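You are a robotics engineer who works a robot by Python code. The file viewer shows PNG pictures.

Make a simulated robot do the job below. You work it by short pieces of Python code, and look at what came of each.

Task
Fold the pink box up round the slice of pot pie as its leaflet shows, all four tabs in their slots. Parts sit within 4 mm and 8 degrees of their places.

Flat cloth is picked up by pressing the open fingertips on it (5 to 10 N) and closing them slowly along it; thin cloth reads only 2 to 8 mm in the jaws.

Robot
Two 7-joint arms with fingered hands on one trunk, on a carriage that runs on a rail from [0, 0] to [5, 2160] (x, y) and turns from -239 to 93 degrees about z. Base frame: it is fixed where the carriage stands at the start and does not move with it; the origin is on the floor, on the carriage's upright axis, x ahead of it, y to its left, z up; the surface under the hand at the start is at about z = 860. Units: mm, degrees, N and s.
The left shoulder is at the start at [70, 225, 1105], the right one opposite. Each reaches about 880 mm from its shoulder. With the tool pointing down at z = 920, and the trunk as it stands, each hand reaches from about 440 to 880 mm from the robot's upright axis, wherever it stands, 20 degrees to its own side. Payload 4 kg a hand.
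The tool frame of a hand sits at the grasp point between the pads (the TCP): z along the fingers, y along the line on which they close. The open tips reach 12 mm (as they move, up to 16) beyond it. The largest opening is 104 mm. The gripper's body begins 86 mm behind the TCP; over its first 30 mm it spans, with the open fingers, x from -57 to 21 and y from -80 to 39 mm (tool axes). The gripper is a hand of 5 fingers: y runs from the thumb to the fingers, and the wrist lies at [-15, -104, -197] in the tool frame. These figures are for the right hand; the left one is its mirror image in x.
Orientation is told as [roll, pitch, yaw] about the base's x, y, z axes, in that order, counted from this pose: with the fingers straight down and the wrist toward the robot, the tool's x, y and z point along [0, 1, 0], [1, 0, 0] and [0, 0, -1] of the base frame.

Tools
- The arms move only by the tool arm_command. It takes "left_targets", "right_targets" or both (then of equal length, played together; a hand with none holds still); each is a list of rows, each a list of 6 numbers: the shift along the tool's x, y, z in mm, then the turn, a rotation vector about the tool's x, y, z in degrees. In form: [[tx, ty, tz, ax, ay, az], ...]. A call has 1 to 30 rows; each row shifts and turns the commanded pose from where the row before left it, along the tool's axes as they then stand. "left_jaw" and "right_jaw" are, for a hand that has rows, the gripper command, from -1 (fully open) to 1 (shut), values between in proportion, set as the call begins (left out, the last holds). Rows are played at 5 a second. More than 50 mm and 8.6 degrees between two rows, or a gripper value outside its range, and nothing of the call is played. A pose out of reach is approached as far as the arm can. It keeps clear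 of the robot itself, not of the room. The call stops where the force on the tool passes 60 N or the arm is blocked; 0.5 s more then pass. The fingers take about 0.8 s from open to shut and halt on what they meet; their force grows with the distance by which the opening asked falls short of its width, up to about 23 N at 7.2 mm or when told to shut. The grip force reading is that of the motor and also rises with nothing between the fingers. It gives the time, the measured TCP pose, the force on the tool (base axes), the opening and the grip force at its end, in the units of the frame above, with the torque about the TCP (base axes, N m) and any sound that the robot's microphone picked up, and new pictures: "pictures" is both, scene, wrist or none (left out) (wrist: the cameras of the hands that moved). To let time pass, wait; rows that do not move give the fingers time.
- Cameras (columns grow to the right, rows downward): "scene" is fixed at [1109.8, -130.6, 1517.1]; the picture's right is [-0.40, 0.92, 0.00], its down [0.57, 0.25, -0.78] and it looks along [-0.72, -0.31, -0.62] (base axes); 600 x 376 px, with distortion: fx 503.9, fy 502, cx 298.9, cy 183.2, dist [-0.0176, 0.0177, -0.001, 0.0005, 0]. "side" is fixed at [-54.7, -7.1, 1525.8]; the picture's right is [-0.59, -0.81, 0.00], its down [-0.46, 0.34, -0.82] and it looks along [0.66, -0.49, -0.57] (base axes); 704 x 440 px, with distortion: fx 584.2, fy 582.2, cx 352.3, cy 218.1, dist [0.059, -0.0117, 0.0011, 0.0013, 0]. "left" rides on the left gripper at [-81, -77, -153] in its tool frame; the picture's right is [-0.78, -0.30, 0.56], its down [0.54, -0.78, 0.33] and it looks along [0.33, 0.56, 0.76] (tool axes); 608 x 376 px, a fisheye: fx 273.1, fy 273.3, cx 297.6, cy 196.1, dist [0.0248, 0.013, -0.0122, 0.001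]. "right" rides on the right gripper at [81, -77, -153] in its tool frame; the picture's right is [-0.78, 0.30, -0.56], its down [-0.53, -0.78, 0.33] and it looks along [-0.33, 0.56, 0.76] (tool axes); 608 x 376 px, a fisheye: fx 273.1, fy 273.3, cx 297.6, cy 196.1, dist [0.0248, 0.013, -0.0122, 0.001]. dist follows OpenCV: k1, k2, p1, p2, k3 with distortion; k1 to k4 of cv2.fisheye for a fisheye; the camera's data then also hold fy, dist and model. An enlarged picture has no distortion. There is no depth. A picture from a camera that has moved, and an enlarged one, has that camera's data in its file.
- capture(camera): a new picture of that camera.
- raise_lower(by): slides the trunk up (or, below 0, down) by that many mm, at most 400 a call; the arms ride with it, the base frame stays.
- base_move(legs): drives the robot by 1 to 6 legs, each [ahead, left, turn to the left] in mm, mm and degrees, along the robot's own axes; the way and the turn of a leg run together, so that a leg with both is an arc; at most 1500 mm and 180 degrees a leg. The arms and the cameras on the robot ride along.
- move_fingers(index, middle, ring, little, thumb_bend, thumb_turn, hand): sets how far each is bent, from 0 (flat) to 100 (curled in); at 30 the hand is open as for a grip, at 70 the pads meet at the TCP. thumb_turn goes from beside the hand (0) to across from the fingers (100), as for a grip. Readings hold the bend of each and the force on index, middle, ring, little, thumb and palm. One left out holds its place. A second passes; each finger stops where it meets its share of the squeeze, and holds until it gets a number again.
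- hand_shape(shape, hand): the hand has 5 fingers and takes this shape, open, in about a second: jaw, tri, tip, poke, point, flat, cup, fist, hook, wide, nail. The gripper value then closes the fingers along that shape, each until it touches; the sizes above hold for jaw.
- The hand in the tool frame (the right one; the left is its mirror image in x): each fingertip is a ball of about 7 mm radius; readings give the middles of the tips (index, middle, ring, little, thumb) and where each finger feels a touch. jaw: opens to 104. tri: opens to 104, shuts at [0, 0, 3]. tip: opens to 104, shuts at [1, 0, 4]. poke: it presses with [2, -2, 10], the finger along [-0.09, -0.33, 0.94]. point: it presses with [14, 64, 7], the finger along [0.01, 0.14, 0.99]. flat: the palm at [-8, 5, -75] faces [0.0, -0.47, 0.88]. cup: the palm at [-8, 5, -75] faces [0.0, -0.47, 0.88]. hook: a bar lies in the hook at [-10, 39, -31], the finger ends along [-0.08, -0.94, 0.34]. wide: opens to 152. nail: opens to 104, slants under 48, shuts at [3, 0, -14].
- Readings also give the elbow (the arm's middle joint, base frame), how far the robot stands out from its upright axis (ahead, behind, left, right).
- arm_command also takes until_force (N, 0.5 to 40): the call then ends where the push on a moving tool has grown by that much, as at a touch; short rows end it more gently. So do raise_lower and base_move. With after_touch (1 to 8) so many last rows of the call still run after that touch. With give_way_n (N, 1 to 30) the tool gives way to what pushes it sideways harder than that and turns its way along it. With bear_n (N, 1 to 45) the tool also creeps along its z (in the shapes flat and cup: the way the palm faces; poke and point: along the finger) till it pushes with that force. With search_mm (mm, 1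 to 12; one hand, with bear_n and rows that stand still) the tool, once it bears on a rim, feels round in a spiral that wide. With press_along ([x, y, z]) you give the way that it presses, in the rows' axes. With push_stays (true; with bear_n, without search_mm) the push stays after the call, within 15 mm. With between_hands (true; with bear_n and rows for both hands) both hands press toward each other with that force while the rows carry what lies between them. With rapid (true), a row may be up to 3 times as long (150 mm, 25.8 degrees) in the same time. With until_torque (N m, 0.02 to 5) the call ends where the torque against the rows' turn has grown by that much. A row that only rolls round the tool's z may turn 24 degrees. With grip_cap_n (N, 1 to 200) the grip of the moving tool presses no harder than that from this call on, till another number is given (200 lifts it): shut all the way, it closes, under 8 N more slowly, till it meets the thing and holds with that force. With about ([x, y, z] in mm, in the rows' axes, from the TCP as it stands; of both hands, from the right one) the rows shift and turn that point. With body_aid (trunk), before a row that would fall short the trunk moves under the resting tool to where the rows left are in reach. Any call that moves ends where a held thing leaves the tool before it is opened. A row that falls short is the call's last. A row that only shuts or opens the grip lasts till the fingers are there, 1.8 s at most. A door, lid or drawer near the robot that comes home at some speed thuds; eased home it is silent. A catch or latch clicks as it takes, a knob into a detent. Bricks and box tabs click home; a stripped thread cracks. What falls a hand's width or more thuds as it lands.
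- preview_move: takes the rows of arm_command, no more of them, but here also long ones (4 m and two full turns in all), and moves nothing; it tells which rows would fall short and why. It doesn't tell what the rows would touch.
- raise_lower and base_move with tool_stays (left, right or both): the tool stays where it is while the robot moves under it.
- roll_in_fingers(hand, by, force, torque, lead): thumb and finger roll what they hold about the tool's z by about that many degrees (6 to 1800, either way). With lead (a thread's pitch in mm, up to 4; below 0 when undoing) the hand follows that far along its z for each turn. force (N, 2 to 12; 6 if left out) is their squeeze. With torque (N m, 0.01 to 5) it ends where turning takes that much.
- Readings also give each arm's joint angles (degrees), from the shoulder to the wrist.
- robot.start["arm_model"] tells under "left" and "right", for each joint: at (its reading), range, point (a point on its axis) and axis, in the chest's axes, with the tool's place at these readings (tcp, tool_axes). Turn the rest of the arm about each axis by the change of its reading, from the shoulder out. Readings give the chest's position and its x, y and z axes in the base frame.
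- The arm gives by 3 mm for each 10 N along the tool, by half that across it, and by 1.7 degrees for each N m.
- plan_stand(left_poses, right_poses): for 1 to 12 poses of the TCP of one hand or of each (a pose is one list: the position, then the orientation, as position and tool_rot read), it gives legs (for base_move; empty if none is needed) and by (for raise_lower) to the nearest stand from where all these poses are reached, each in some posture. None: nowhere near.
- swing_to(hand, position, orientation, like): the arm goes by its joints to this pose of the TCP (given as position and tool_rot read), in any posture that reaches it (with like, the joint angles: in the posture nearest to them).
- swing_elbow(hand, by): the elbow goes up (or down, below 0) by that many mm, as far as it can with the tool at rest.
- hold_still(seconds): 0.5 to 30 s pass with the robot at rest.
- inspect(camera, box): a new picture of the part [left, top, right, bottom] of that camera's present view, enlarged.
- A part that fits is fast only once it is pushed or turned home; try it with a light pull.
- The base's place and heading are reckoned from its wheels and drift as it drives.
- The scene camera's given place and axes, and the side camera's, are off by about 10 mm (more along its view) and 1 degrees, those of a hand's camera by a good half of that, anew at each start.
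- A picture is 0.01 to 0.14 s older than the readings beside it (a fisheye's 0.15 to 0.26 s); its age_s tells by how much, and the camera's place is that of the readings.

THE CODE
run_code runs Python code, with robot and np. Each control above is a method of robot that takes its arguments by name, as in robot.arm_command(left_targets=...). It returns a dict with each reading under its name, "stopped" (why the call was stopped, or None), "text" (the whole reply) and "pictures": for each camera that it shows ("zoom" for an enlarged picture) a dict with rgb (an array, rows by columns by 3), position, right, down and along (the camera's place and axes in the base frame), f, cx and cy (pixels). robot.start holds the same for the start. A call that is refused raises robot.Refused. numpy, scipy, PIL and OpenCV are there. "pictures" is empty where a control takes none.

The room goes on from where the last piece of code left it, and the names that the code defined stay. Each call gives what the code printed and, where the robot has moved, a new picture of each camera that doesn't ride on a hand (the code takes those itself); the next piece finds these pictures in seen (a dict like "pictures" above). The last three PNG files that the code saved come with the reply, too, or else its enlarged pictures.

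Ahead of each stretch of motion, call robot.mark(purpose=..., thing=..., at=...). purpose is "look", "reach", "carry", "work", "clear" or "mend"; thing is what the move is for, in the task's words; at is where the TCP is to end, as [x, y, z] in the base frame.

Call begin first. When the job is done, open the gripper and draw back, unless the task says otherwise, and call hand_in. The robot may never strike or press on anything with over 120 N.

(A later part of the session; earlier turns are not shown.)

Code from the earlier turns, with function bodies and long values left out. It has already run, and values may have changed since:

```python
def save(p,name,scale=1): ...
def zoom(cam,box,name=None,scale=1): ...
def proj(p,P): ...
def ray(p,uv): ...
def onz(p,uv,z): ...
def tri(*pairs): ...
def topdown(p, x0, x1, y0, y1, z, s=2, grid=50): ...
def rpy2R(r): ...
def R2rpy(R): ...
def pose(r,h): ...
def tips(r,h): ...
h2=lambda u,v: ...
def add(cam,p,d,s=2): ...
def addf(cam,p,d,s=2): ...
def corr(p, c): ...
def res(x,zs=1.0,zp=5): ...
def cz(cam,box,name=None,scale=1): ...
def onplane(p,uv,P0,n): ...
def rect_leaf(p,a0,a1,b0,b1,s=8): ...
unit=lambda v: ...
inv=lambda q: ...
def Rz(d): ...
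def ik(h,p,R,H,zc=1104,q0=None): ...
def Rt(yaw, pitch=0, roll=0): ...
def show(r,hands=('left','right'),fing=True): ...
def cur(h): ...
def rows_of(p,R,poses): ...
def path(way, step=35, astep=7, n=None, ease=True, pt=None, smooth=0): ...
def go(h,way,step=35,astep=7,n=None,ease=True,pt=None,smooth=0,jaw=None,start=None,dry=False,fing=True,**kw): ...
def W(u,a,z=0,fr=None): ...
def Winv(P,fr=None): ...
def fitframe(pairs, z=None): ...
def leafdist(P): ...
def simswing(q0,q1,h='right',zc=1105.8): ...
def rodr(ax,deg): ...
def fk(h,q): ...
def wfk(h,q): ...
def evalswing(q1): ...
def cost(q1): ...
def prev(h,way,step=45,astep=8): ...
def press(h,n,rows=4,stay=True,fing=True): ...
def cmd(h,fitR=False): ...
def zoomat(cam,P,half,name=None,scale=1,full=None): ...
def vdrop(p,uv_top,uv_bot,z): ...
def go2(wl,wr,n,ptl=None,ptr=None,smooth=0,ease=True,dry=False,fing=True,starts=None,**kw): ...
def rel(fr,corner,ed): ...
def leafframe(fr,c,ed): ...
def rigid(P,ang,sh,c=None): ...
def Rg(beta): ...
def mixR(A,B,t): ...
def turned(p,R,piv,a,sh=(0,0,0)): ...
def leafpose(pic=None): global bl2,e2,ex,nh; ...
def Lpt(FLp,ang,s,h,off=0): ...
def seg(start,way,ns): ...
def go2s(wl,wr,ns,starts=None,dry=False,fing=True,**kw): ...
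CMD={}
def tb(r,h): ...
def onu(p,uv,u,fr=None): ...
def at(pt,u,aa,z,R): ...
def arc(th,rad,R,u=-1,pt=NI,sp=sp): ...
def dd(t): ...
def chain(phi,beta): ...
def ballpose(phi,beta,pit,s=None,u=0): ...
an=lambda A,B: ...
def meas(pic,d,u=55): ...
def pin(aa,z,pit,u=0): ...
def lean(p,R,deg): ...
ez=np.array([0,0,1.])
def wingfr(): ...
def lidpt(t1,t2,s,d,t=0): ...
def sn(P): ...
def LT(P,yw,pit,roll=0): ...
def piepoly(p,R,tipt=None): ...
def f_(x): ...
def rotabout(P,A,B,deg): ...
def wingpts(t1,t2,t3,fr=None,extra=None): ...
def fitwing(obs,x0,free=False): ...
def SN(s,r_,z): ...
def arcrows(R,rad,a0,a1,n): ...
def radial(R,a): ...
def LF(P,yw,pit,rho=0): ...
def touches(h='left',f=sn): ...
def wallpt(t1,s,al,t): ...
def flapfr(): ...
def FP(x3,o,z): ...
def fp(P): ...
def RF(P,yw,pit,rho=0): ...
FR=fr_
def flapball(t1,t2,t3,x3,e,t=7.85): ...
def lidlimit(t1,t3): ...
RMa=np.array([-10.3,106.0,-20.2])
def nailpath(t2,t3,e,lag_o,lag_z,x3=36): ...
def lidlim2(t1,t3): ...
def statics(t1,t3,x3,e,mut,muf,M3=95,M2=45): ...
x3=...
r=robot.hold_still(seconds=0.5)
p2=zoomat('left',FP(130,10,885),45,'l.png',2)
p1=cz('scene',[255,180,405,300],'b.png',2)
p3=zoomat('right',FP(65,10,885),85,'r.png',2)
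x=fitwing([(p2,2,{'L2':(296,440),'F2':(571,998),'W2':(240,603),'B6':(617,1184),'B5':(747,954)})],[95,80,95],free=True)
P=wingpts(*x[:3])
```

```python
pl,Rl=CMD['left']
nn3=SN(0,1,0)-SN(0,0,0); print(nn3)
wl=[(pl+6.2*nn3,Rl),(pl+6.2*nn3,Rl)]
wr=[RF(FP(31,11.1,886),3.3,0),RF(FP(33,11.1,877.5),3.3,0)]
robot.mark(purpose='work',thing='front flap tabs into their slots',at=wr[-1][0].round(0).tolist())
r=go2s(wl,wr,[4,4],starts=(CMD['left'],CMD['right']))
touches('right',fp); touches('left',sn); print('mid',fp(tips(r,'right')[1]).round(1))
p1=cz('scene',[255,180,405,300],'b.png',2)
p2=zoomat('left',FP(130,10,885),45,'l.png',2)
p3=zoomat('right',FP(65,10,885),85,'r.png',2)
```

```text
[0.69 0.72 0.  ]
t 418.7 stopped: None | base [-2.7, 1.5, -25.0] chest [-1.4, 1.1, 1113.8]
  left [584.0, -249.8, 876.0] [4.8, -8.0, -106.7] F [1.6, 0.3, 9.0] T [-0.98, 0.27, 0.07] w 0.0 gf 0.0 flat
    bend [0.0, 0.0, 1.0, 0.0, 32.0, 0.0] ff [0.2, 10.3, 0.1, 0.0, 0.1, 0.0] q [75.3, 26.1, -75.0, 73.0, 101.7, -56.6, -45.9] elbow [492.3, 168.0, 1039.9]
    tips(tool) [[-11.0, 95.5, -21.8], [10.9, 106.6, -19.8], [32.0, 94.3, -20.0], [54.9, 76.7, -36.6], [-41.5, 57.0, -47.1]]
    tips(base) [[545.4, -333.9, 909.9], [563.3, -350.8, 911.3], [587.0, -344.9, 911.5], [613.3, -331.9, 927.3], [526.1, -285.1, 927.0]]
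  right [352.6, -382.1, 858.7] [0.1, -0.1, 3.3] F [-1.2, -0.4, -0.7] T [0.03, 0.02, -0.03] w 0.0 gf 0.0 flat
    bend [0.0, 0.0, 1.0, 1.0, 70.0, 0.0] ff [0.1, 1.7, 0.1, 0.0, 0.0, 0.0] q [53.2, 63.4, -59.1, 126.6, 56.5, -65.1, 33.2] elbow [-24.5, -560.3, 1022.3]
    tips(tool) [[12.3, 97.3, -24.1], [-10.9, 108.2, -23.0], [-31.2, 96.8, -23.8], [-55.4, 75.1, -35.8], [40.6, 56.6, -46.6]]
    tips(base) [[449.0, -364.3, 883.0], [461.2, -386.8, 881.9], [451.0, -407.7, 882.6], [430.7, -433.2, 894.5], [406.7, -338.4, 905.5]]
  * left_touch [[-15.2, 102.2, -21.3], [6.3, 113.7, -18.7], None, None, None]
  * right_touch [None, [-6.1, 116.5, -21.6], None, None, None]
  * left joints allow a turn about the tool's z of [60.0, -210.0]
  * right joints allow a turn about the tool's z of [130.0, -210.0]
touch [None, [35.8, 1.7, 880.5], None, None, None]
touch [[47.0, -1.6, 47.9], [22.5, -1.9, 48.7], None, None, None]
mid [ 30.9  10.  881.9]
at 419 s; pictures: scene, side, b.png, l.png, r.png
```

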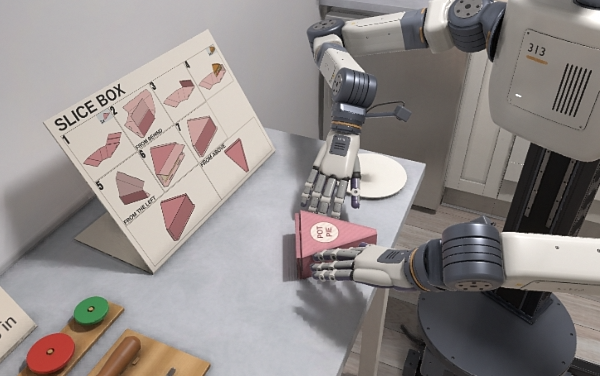

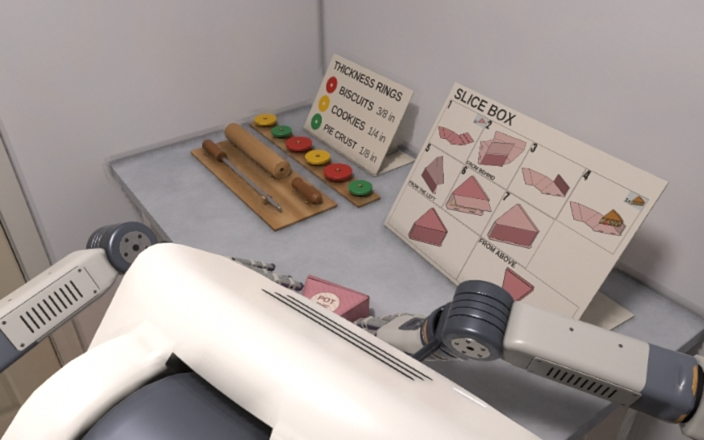

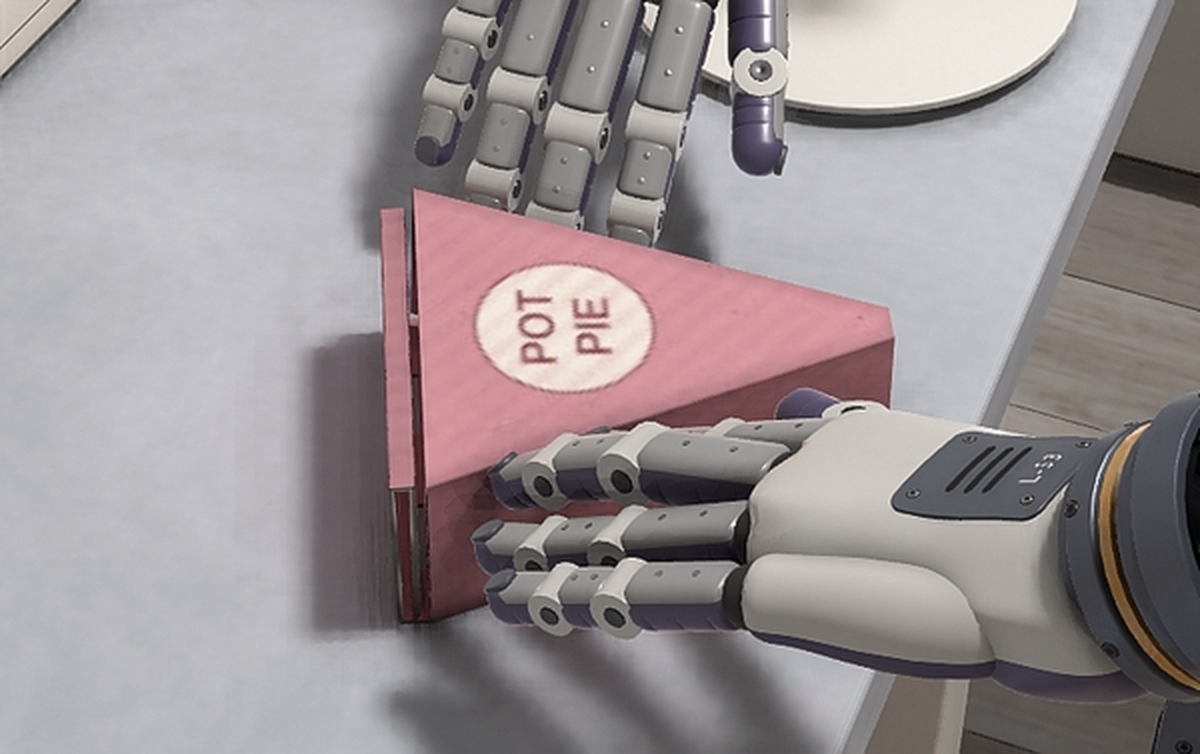

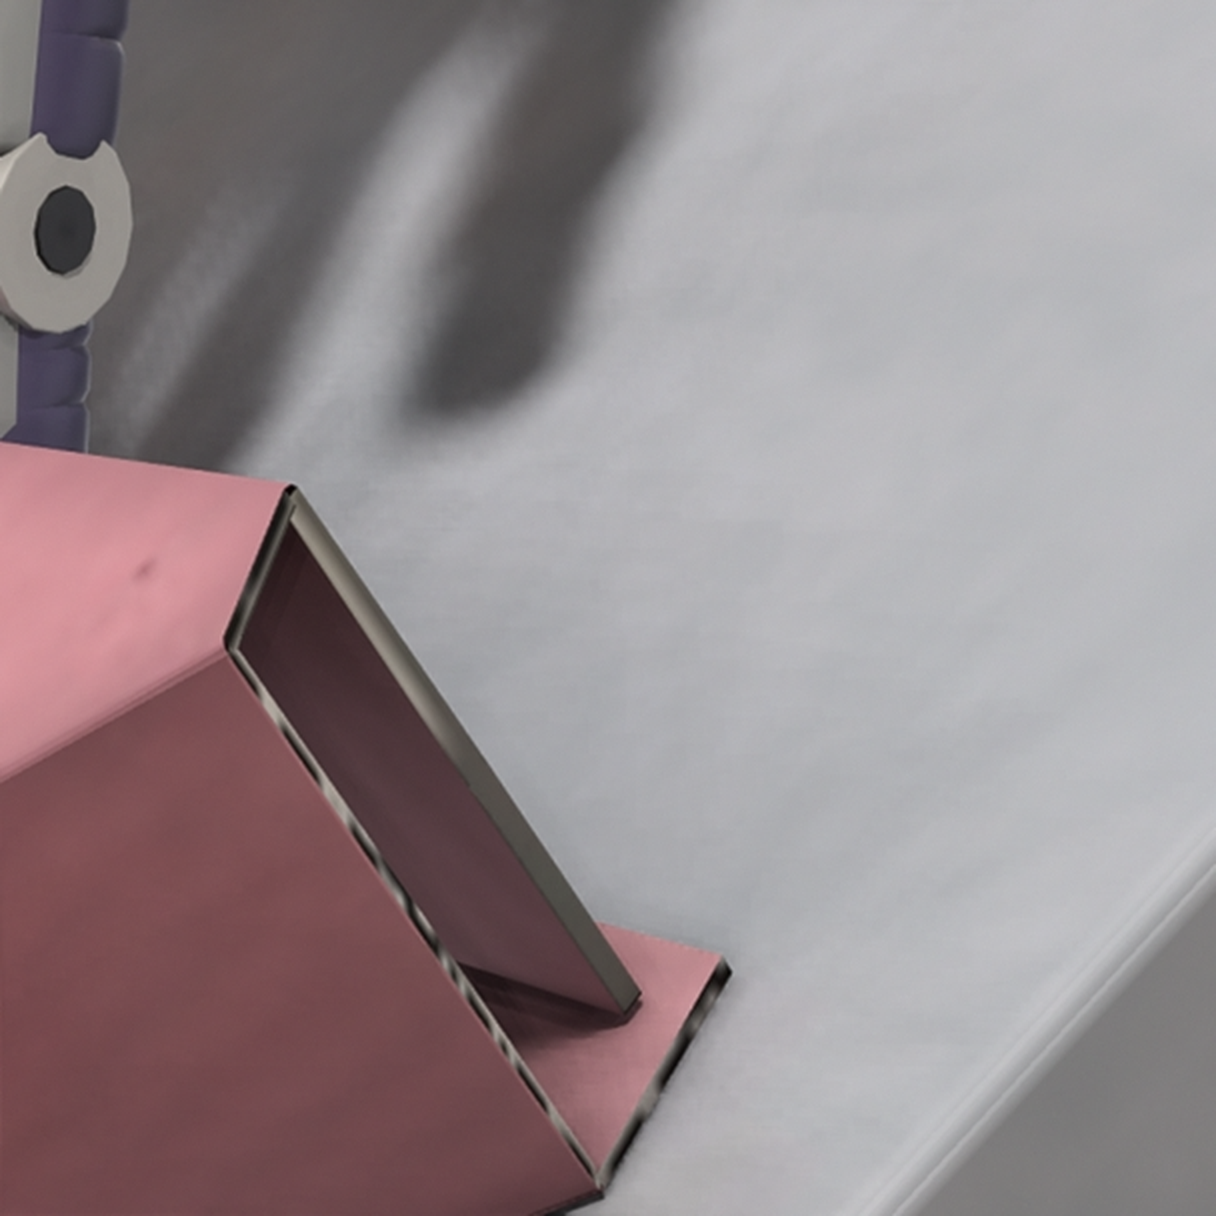

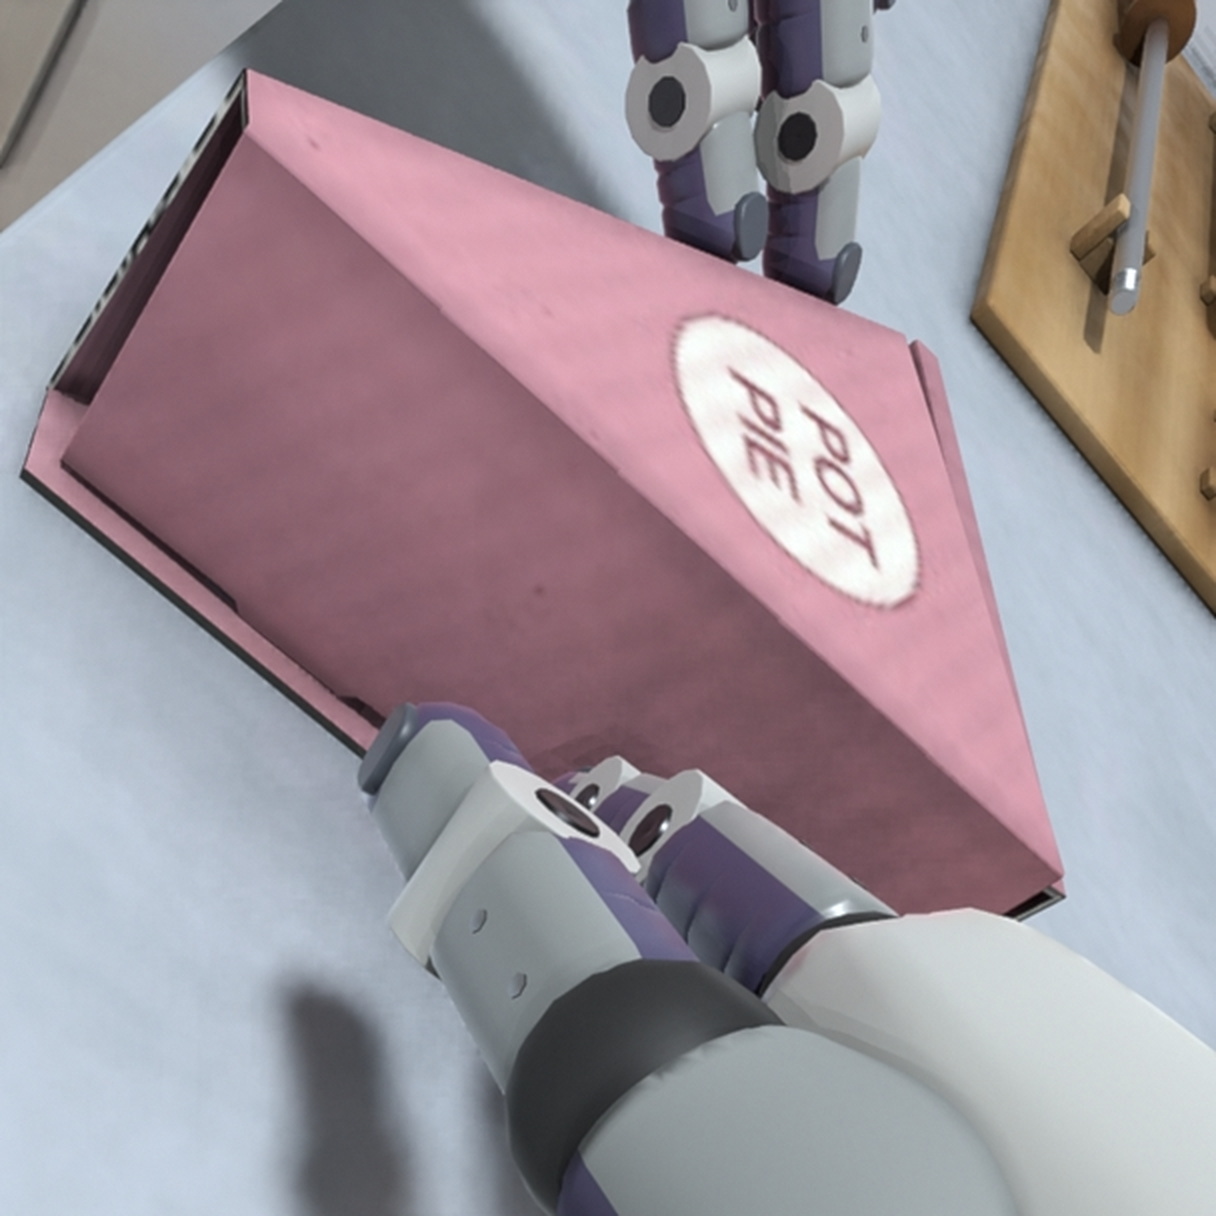

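```python
x=fitwing([(p2,2,{'L2':(294,497),'F2':(632,1003),'W2':(232,648),'B6':(602,1190),'B5':(726,966)})],[92,85,88],free=True)
P=wingpts(*x[:3]); print({k:fp(P[k]).round(1).tolist() for k in ('L1','L2','F1','F2','T3','T4','S3','S4')})
x2=fitwing([(p1,2,{'W1':(427,487),'L1':(414,190),'L2':(889,308),'W2':(894,338),'B1':(403,623)})],[92,85,88],free=True)
x3=fitwing([(p3,2,{'W2':(245,73),'L2':(247,129),'F2':(62,461),'L1':(1060,874),'W1':(904,337),'B5':(22,473),'B6':(50,388)})],[92,85,88],free=True)
P=wingpts(*x3[:3]); print({k:fp(P[k]).round(1).tolist() for k in ('L1','L2','F1','F2','T3','T4','S3','S4')})
p5=zoomat('right',FP(105,0,864),30,'r2.png',2)
p6=cz('scene',[283,245,323,285],'b2.png',2)
p7=zoomat('left',FP(120,0,864),18,'l2.png',2)
```

```text
angles [93.2 83.9 90.6  3.9 -1.4  1.4] res [0.1 0.  0.1 0.  0.1]
{'L1': [-1.7, 2.0, 917.2], 'L2': [137.7, 2.0, 912.3], 'F1': [-2.8, 3.2, 868.7], 'F2': [135.6, 3.2, 863.7], 'T3': [31.2, 3.3, 865.0], 'T4': [96.0, 3.3, 862.7], 'S3': [35.2, -0.3, 862.1], 'S4': [100.0, -0.0, 862.1]}
angles [93.4 83.7 88.   2.   0.4  0.9] res [0.2 0.1 0.6 0.5 0.2]
angles [93.6 85.8 90.2 -1.5  0.1  2.7] res [0.7 0.5 0.7 2.6 3.3 0.3 0.8]
{'L1': [-2.1, 2.4, 912.9], 'L2': [137.4, 2.3, 911.9], 'F1': [-1.8, 2.5, 864.4], 'F2': [136.7, 2.4, 863.3], 'T3': [32.2, 2.5, 861.7], 'T4': [97.1, 2.4, 861.2], 'S3': [35.2, -0.3, 862.1], 'S4': [100.0, -0.0, 862.1]}
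at 419 s; pictures: r2.png, b2.png, l2.png
```

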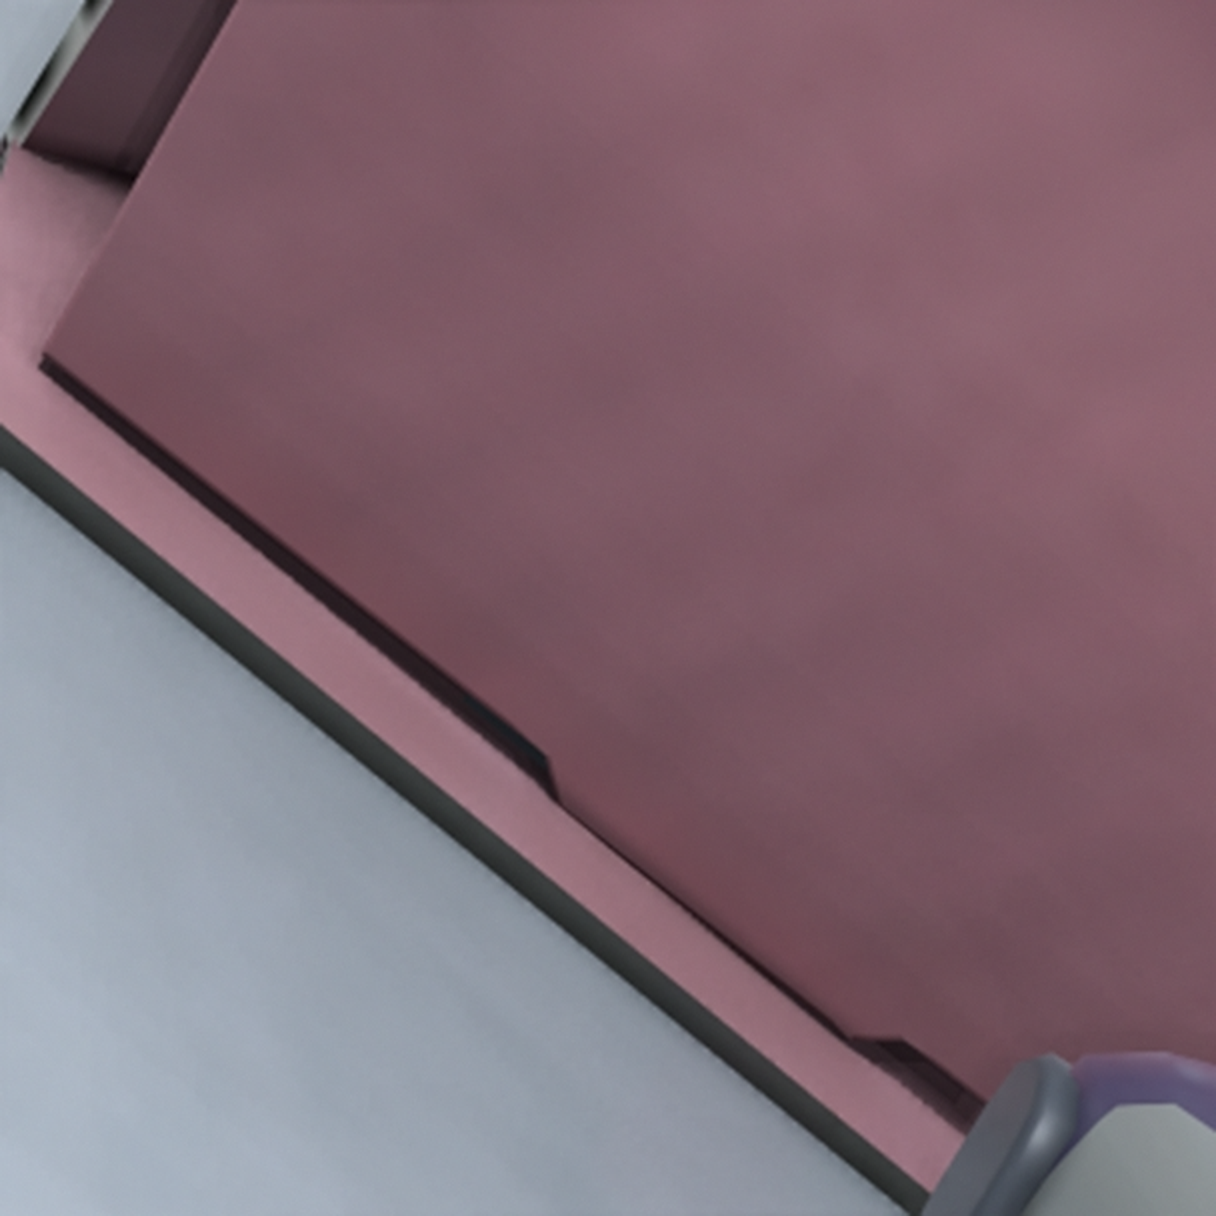

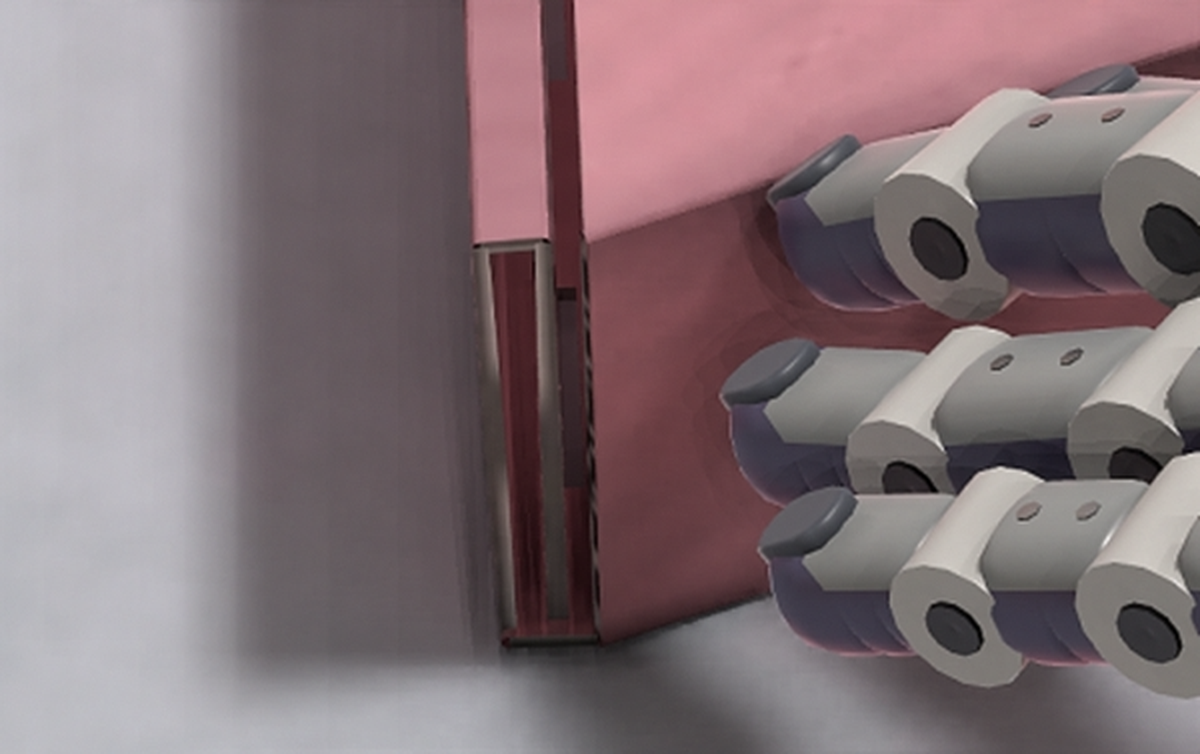

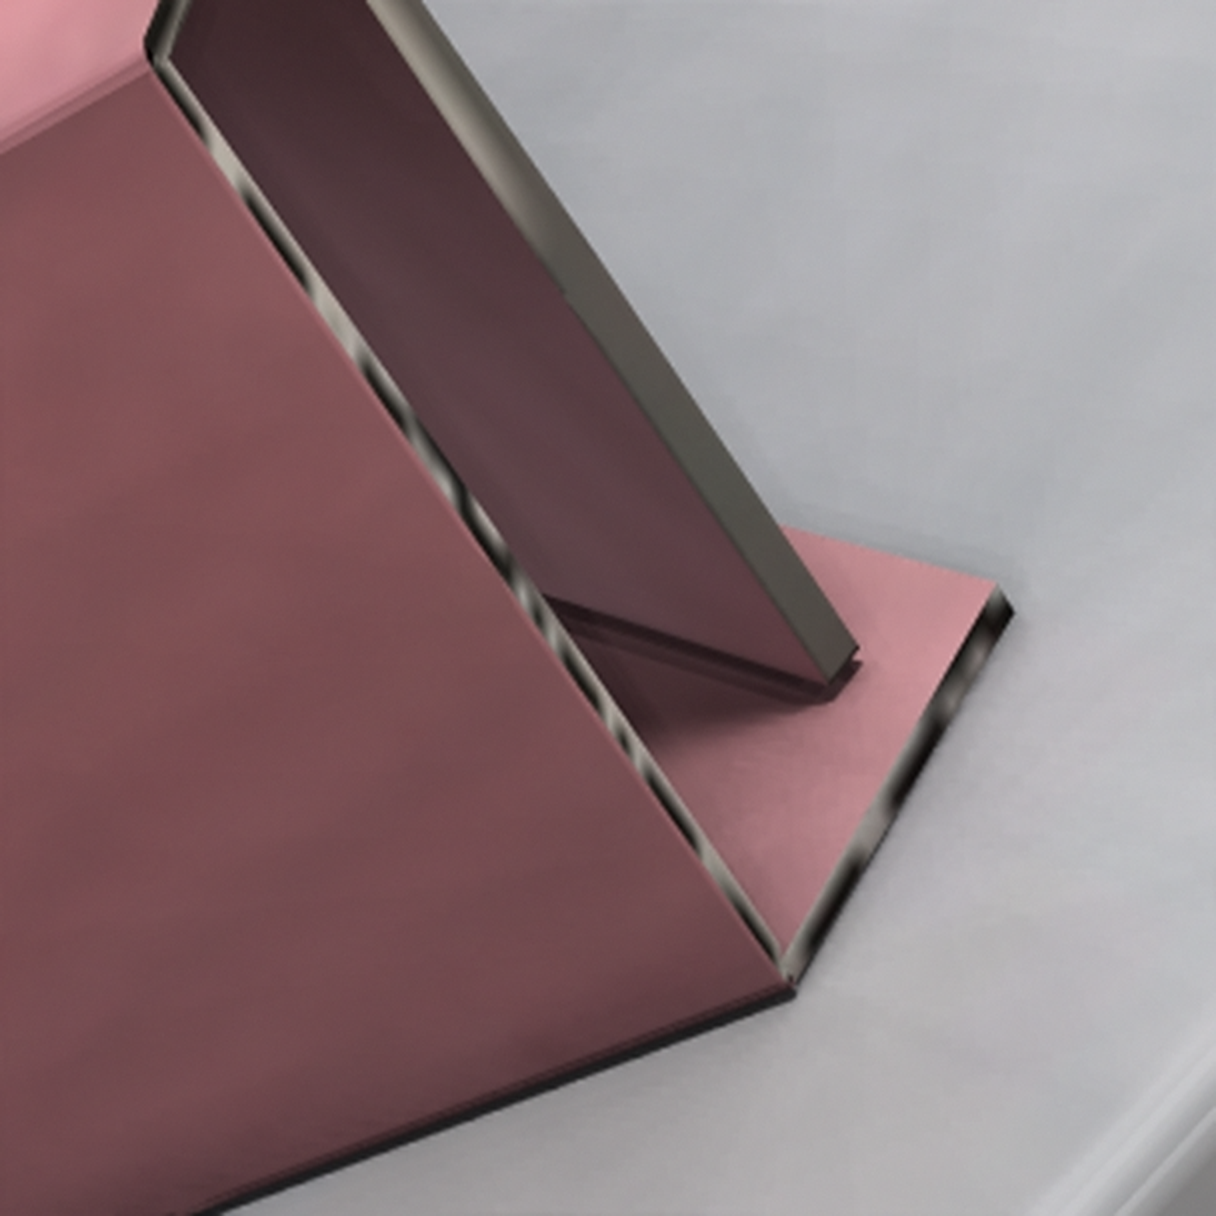

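```python
pl,Rl=CMD['left']
wl=[(pl+3.6*nn3-0.7*ez,Rl),(pl+3.8*nn3-0.7*ez,Rl)]
wr=[RF(FP(35,9.2,877.5),3.3,0),RF(FP(35.5,7.0,877.0),3.3,0)]
robot.mark(purpose='work',thing='front flap tabs into their slots',at=wr[-1][0].round(0).tolist())
r=go2s(wl,wr,[3,4],starts=(CMD['left'],CMD['right']))
touches('right',fp); touches('left',sn); print('mid',fp(tips(r,'right')[1]).round(1))
p1=cz('scene',[255,180,405,300],'b.png',2)
p2=zoomat('left',FP(130,10,885),45,'l.png',2)
p5=zoomat('right',FP(105,0,864),36,'r2.png',2)
```

```text
t 420.9 stopped: None | base [-2.7, 1.5, -25.0] chest [-1.0, 1.1, 1113.8]
  left [586.0, -247.3, 875.9] [4.8, -8.1, -106.8] F [1.1, 0.0, 9.7] T [-1.0, 0.28, 0.08] w 0.0 gf 0.1 flat
    bend [0.0, 0.0, 1.0, 0.0, 32.0, 0.0] ff [0.0, 9.8, 0.1, 0.0, 0.0, 0.1] q [75.1, 26.4, -74.7, 72.8, 102.0, -56.9, -46.7] elbow [489.6, 169.2, 1039.1]
    tips(tool) [[-12.2, 97.8, -24.5], [10.9, 106.6, -19.8], [31.4, 95.6, -20.4], [54.9, 76.7, -36.6], [-41.5, 57.0, -47.1]]
    tips(base) [[545.4, -332.7, 912.8], [565.1, -348.2, 911.4], [587.9, -343.4, 912.1], [615.2, -329.4, 927.4], [528.1, -282.4, 927.0]]
  right [356.7, -377.4, 859.9] [0.1, -0.1, 3.4] F [-0.3, -0.4, 0.8] T [0.01, -0.03, 0.02] w 0.0 gf 0.1 flat
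    bend [0.0, 1.0, 1.0, 1.0, 70.0, 0.0] ff [0.0, 0.5, 0.1, 0.0, 0.0, 0.0] q [53.6, 62.2, -59.2, 126.2, 56.2, -65.8, 33.4] elbow [-18.6, -558.8, 1019.6]
    tips(tool) [[12.3, 97.3, -24.1], [-10.9, 104.5, -17.6], [-31.2, 96.8, -23.8], [-55.4, 75.1, -35.8], [40.6, 56.6, -46.6]]
    tips(base) [[453.1, -359.4, 884.2], [461.6, -382.1, 877.7], [455.1, -402.8, 883.8], [434.9, -428.3, 895.7], [410.7, -333.6, 906.7]]
  * left_touch [None, [6.7, 114.7, -19.1], None, None, None]
  * right_touch [None, [-6.9, 113.4, -16.9], None, None, None]
  * left joints allow a turn about the tool's z of [60.0, -210.0]
  * right joints allow a turn about the tool's z of [120.0, -210.0]
  * heard click
touch [None, [39.6, 0.4, 877.0], None, None, None]
touch [None, [22.2, 0.6, 49.4], None, None, None]
mid [ 35.6   9.3 877.7]
at 421 s; pictures: scene, side, b.png, l.png, r2.png
```

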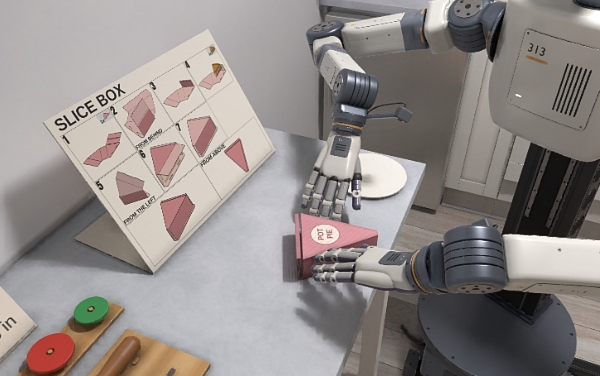

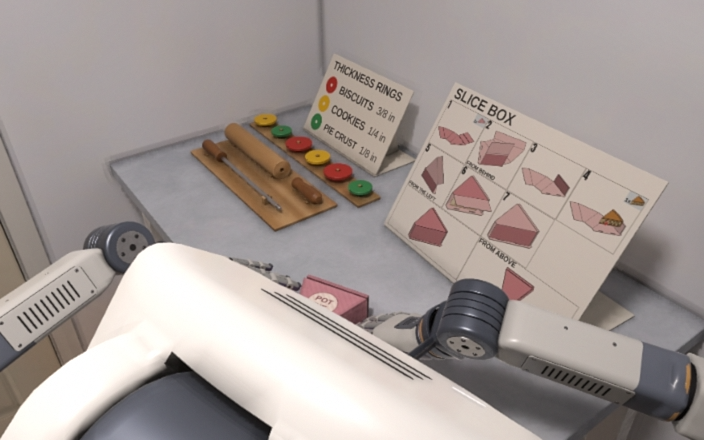

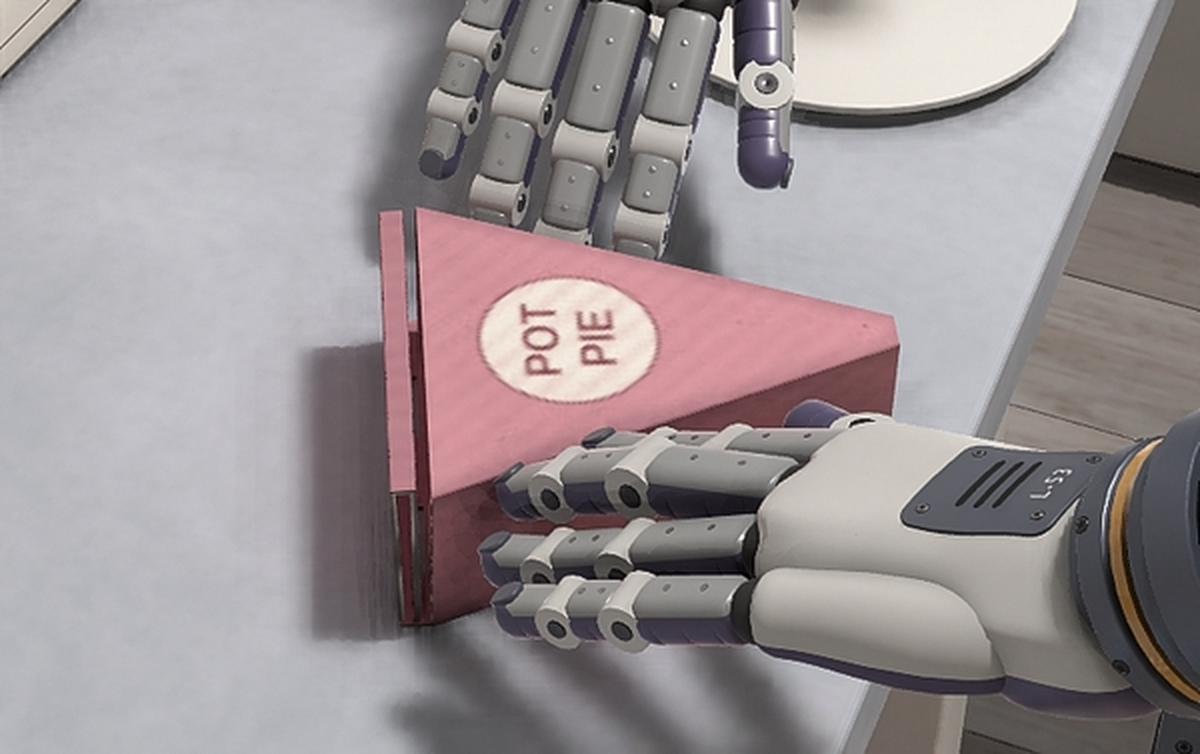

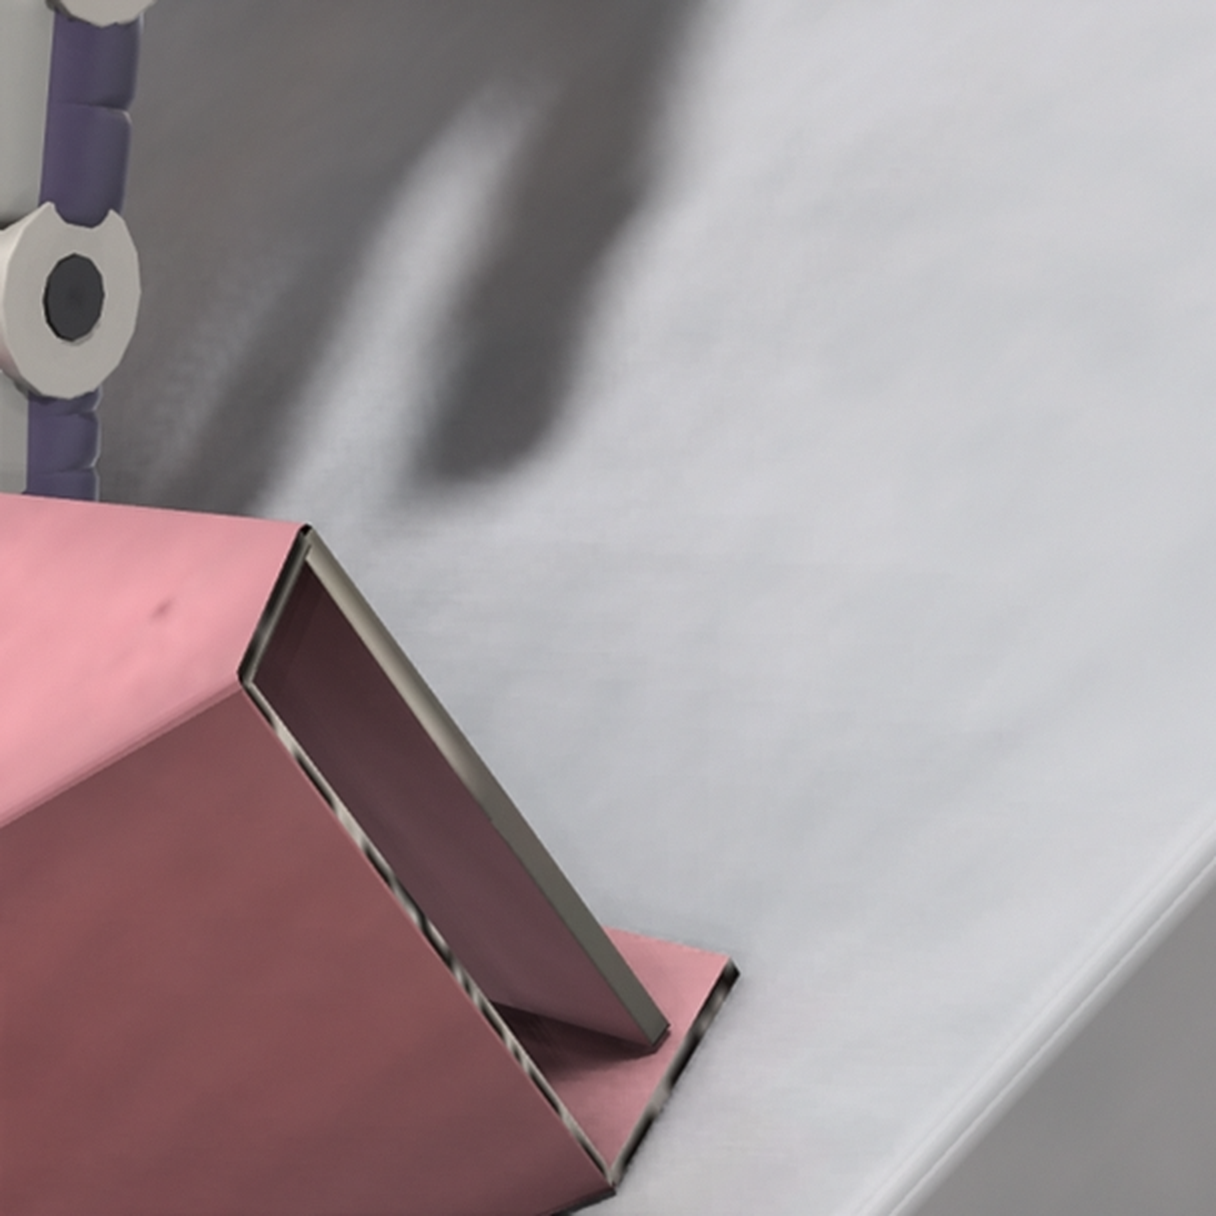

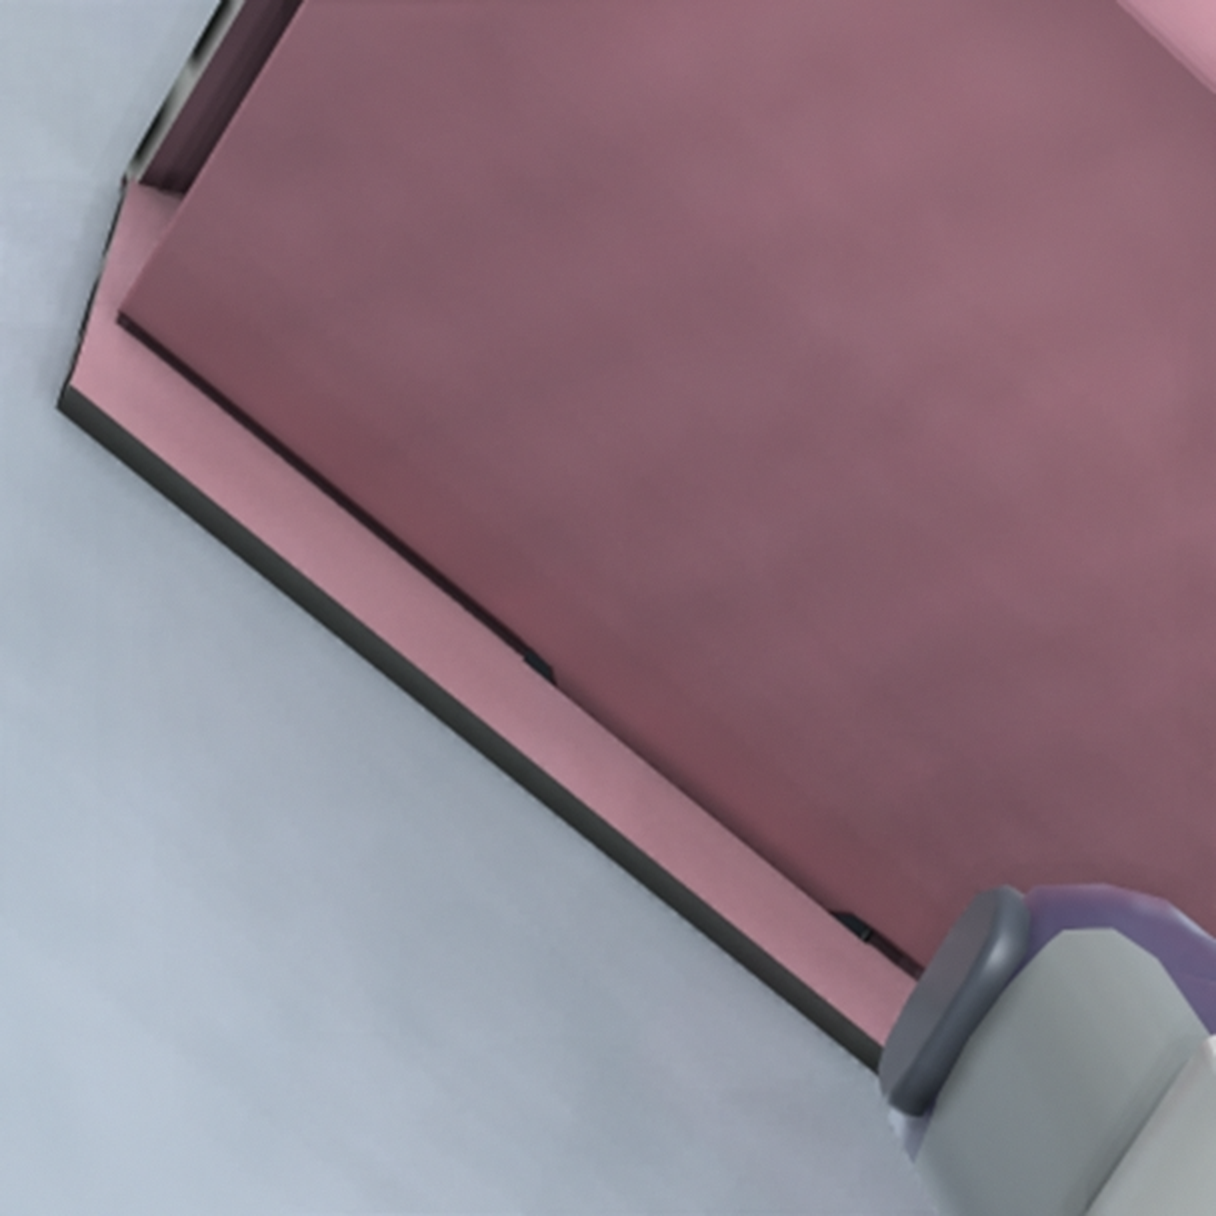

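```python
x=fitwing([(p2,2,{'L2':(308,537),'F2':(660,1037),'W2':(246,682),'B6':(612,1186),'B5':(733,966)})],[90,90,88],free=True)
P=wingpts(*x[:3]); print({k:fp(P[k]).round(1).tolist() for k in ('L1','L2','F1','F2','T3','T4','S3','S4')})
x2=fitwing([(p1,2,{'W1':(434,497),'L1':(417,208),'L2':(894,317),'W2':(899,346),'B1':(405,626)})],[90,90,88],free=True)
wr=[RF(FP(35.5,20,876.5),3.3,0),RF(FP(15,50,890),3.3,0)]
r=go2s(None,wr,[3,3],starts=(None,CMD['right']),dry=True)
```

```text
angles [89.1 89.8 88.5  5.1  0.3  2.1] res [0.2 0.  0.1 0.1 0.1]
{'L1': [0.6, -0.5, 914.0], 'L2': [140.1, -0.6, 912.1], 'F1': [0.6, 1.3, 865.5], 'F2': [139.1, 1.3, 863.5], 'T3': [34.6, 1.4, 862.5], 'T4': [99.5, 1.4, 861.7], 'S3': [35.2, -0.3, 862.1], 'S4': [100.0, -0.0, 862.1]}
angles [90.  89.2 88.   3.1  0.9  1.3] res [0.1 0.1 0.5 0.7 0.3]
every row is in reach
right fingertips at the last pose, as now bent (base frame): [[412.0, -384.0, 896.0], [421.0, -406.0, 888.0], [414.0, -428.0, 895.0], [394.0, -452.0, 907.0], [370.0, -358.0, 919.0]]
at 421 s; pictures: scene, side
```

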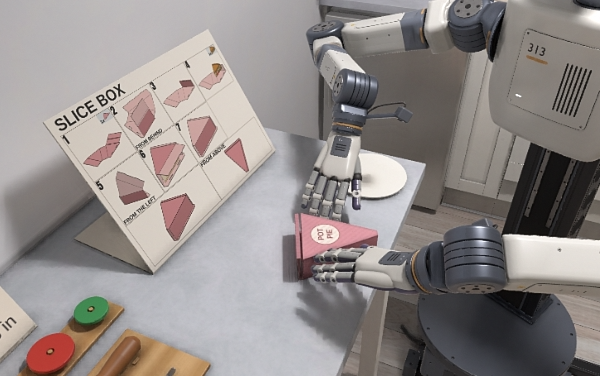

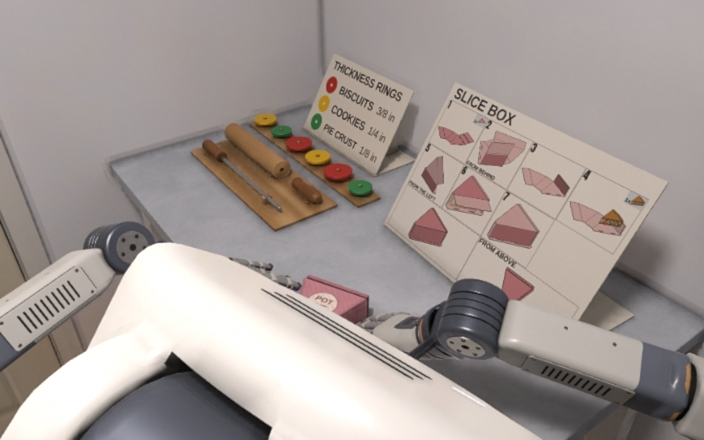

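```python
FR['O']=FR['O']+x2[3:5]; FR['ang']=FR['ang']+x2[5]; print(FR)
c0=fp(CMD['right'][0]+CMD['right'][1]@RMa); print(c0)
wr=[RF(FP(c0[0],c0[1]+13,876),3.3,0),RF(FP(30,32,900),3.3,0),RF(FP(26,24,932),3.3,0)]
robot.mark(purpose='reach',thing='lid of the pink box, to press the front tabs home',at=wr[-1][0].round(0).tolist())
r=go2s(None,wr,[2,2,2],starts=(None,CMD['right']))
p1=cz('scene',[255,180,405,300],'b.png',2)
p3=zoomat('right',FP(65,0,885),70,'r.png',2)
p5=zoomat('right',FP(30,0,866),28,'r2.png',2)
```

```text
{'O': array([ 530.22, -400.66]), 'ang': np.float64(25.937556274335623)}
[ 36.2   9.6 877. ]
t 423.5 stopped: None | base [-2.7, 1.5, -25.0] chest [-1.4, 0.4, 1116.4]
  right [344.9, -388.8, 913.4] [0.1, 0.0, 3.4] F [-0.1, 0.2, -0.6] T [0.03, 0.01, -0.03] w 0.0 gf 0.0 flat
    bend [0.0, 0.0, 1.0, 1.0, 70.0, 0.0] ff [0.0, 0.1, 0.0, 0.1, 0.0, 0.0] q [59.6, 65.5, -56.1, 128.0, 65.2, -69.9, 31.5] elbow [-30.6, -569.0, 1043.3]
    tips(tool) [[12.3, 97.3, -24.1], [-12.1, 105.9, -20.3], [-31.2, 96.8, -23.8], [-55.4, 75.1, -35.8], [40.6, 56.6, -46.6]]
    tips(base) [[441.3, -370.8, 937.5], [451.3, -394.6, 933.7], [443.4, -414.2, 937.1], [423.2, -439.7, 949.1], [399.0, -345.0, 960.1]]
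  * left_touch [None, [7.3, 113.8, -18.6], None, None, None]
  * right joints allow a turn about the tool's z of [130.0, -200.0]
at 424 s; pictures: scene, side, b.png, r.png, r2.png
```

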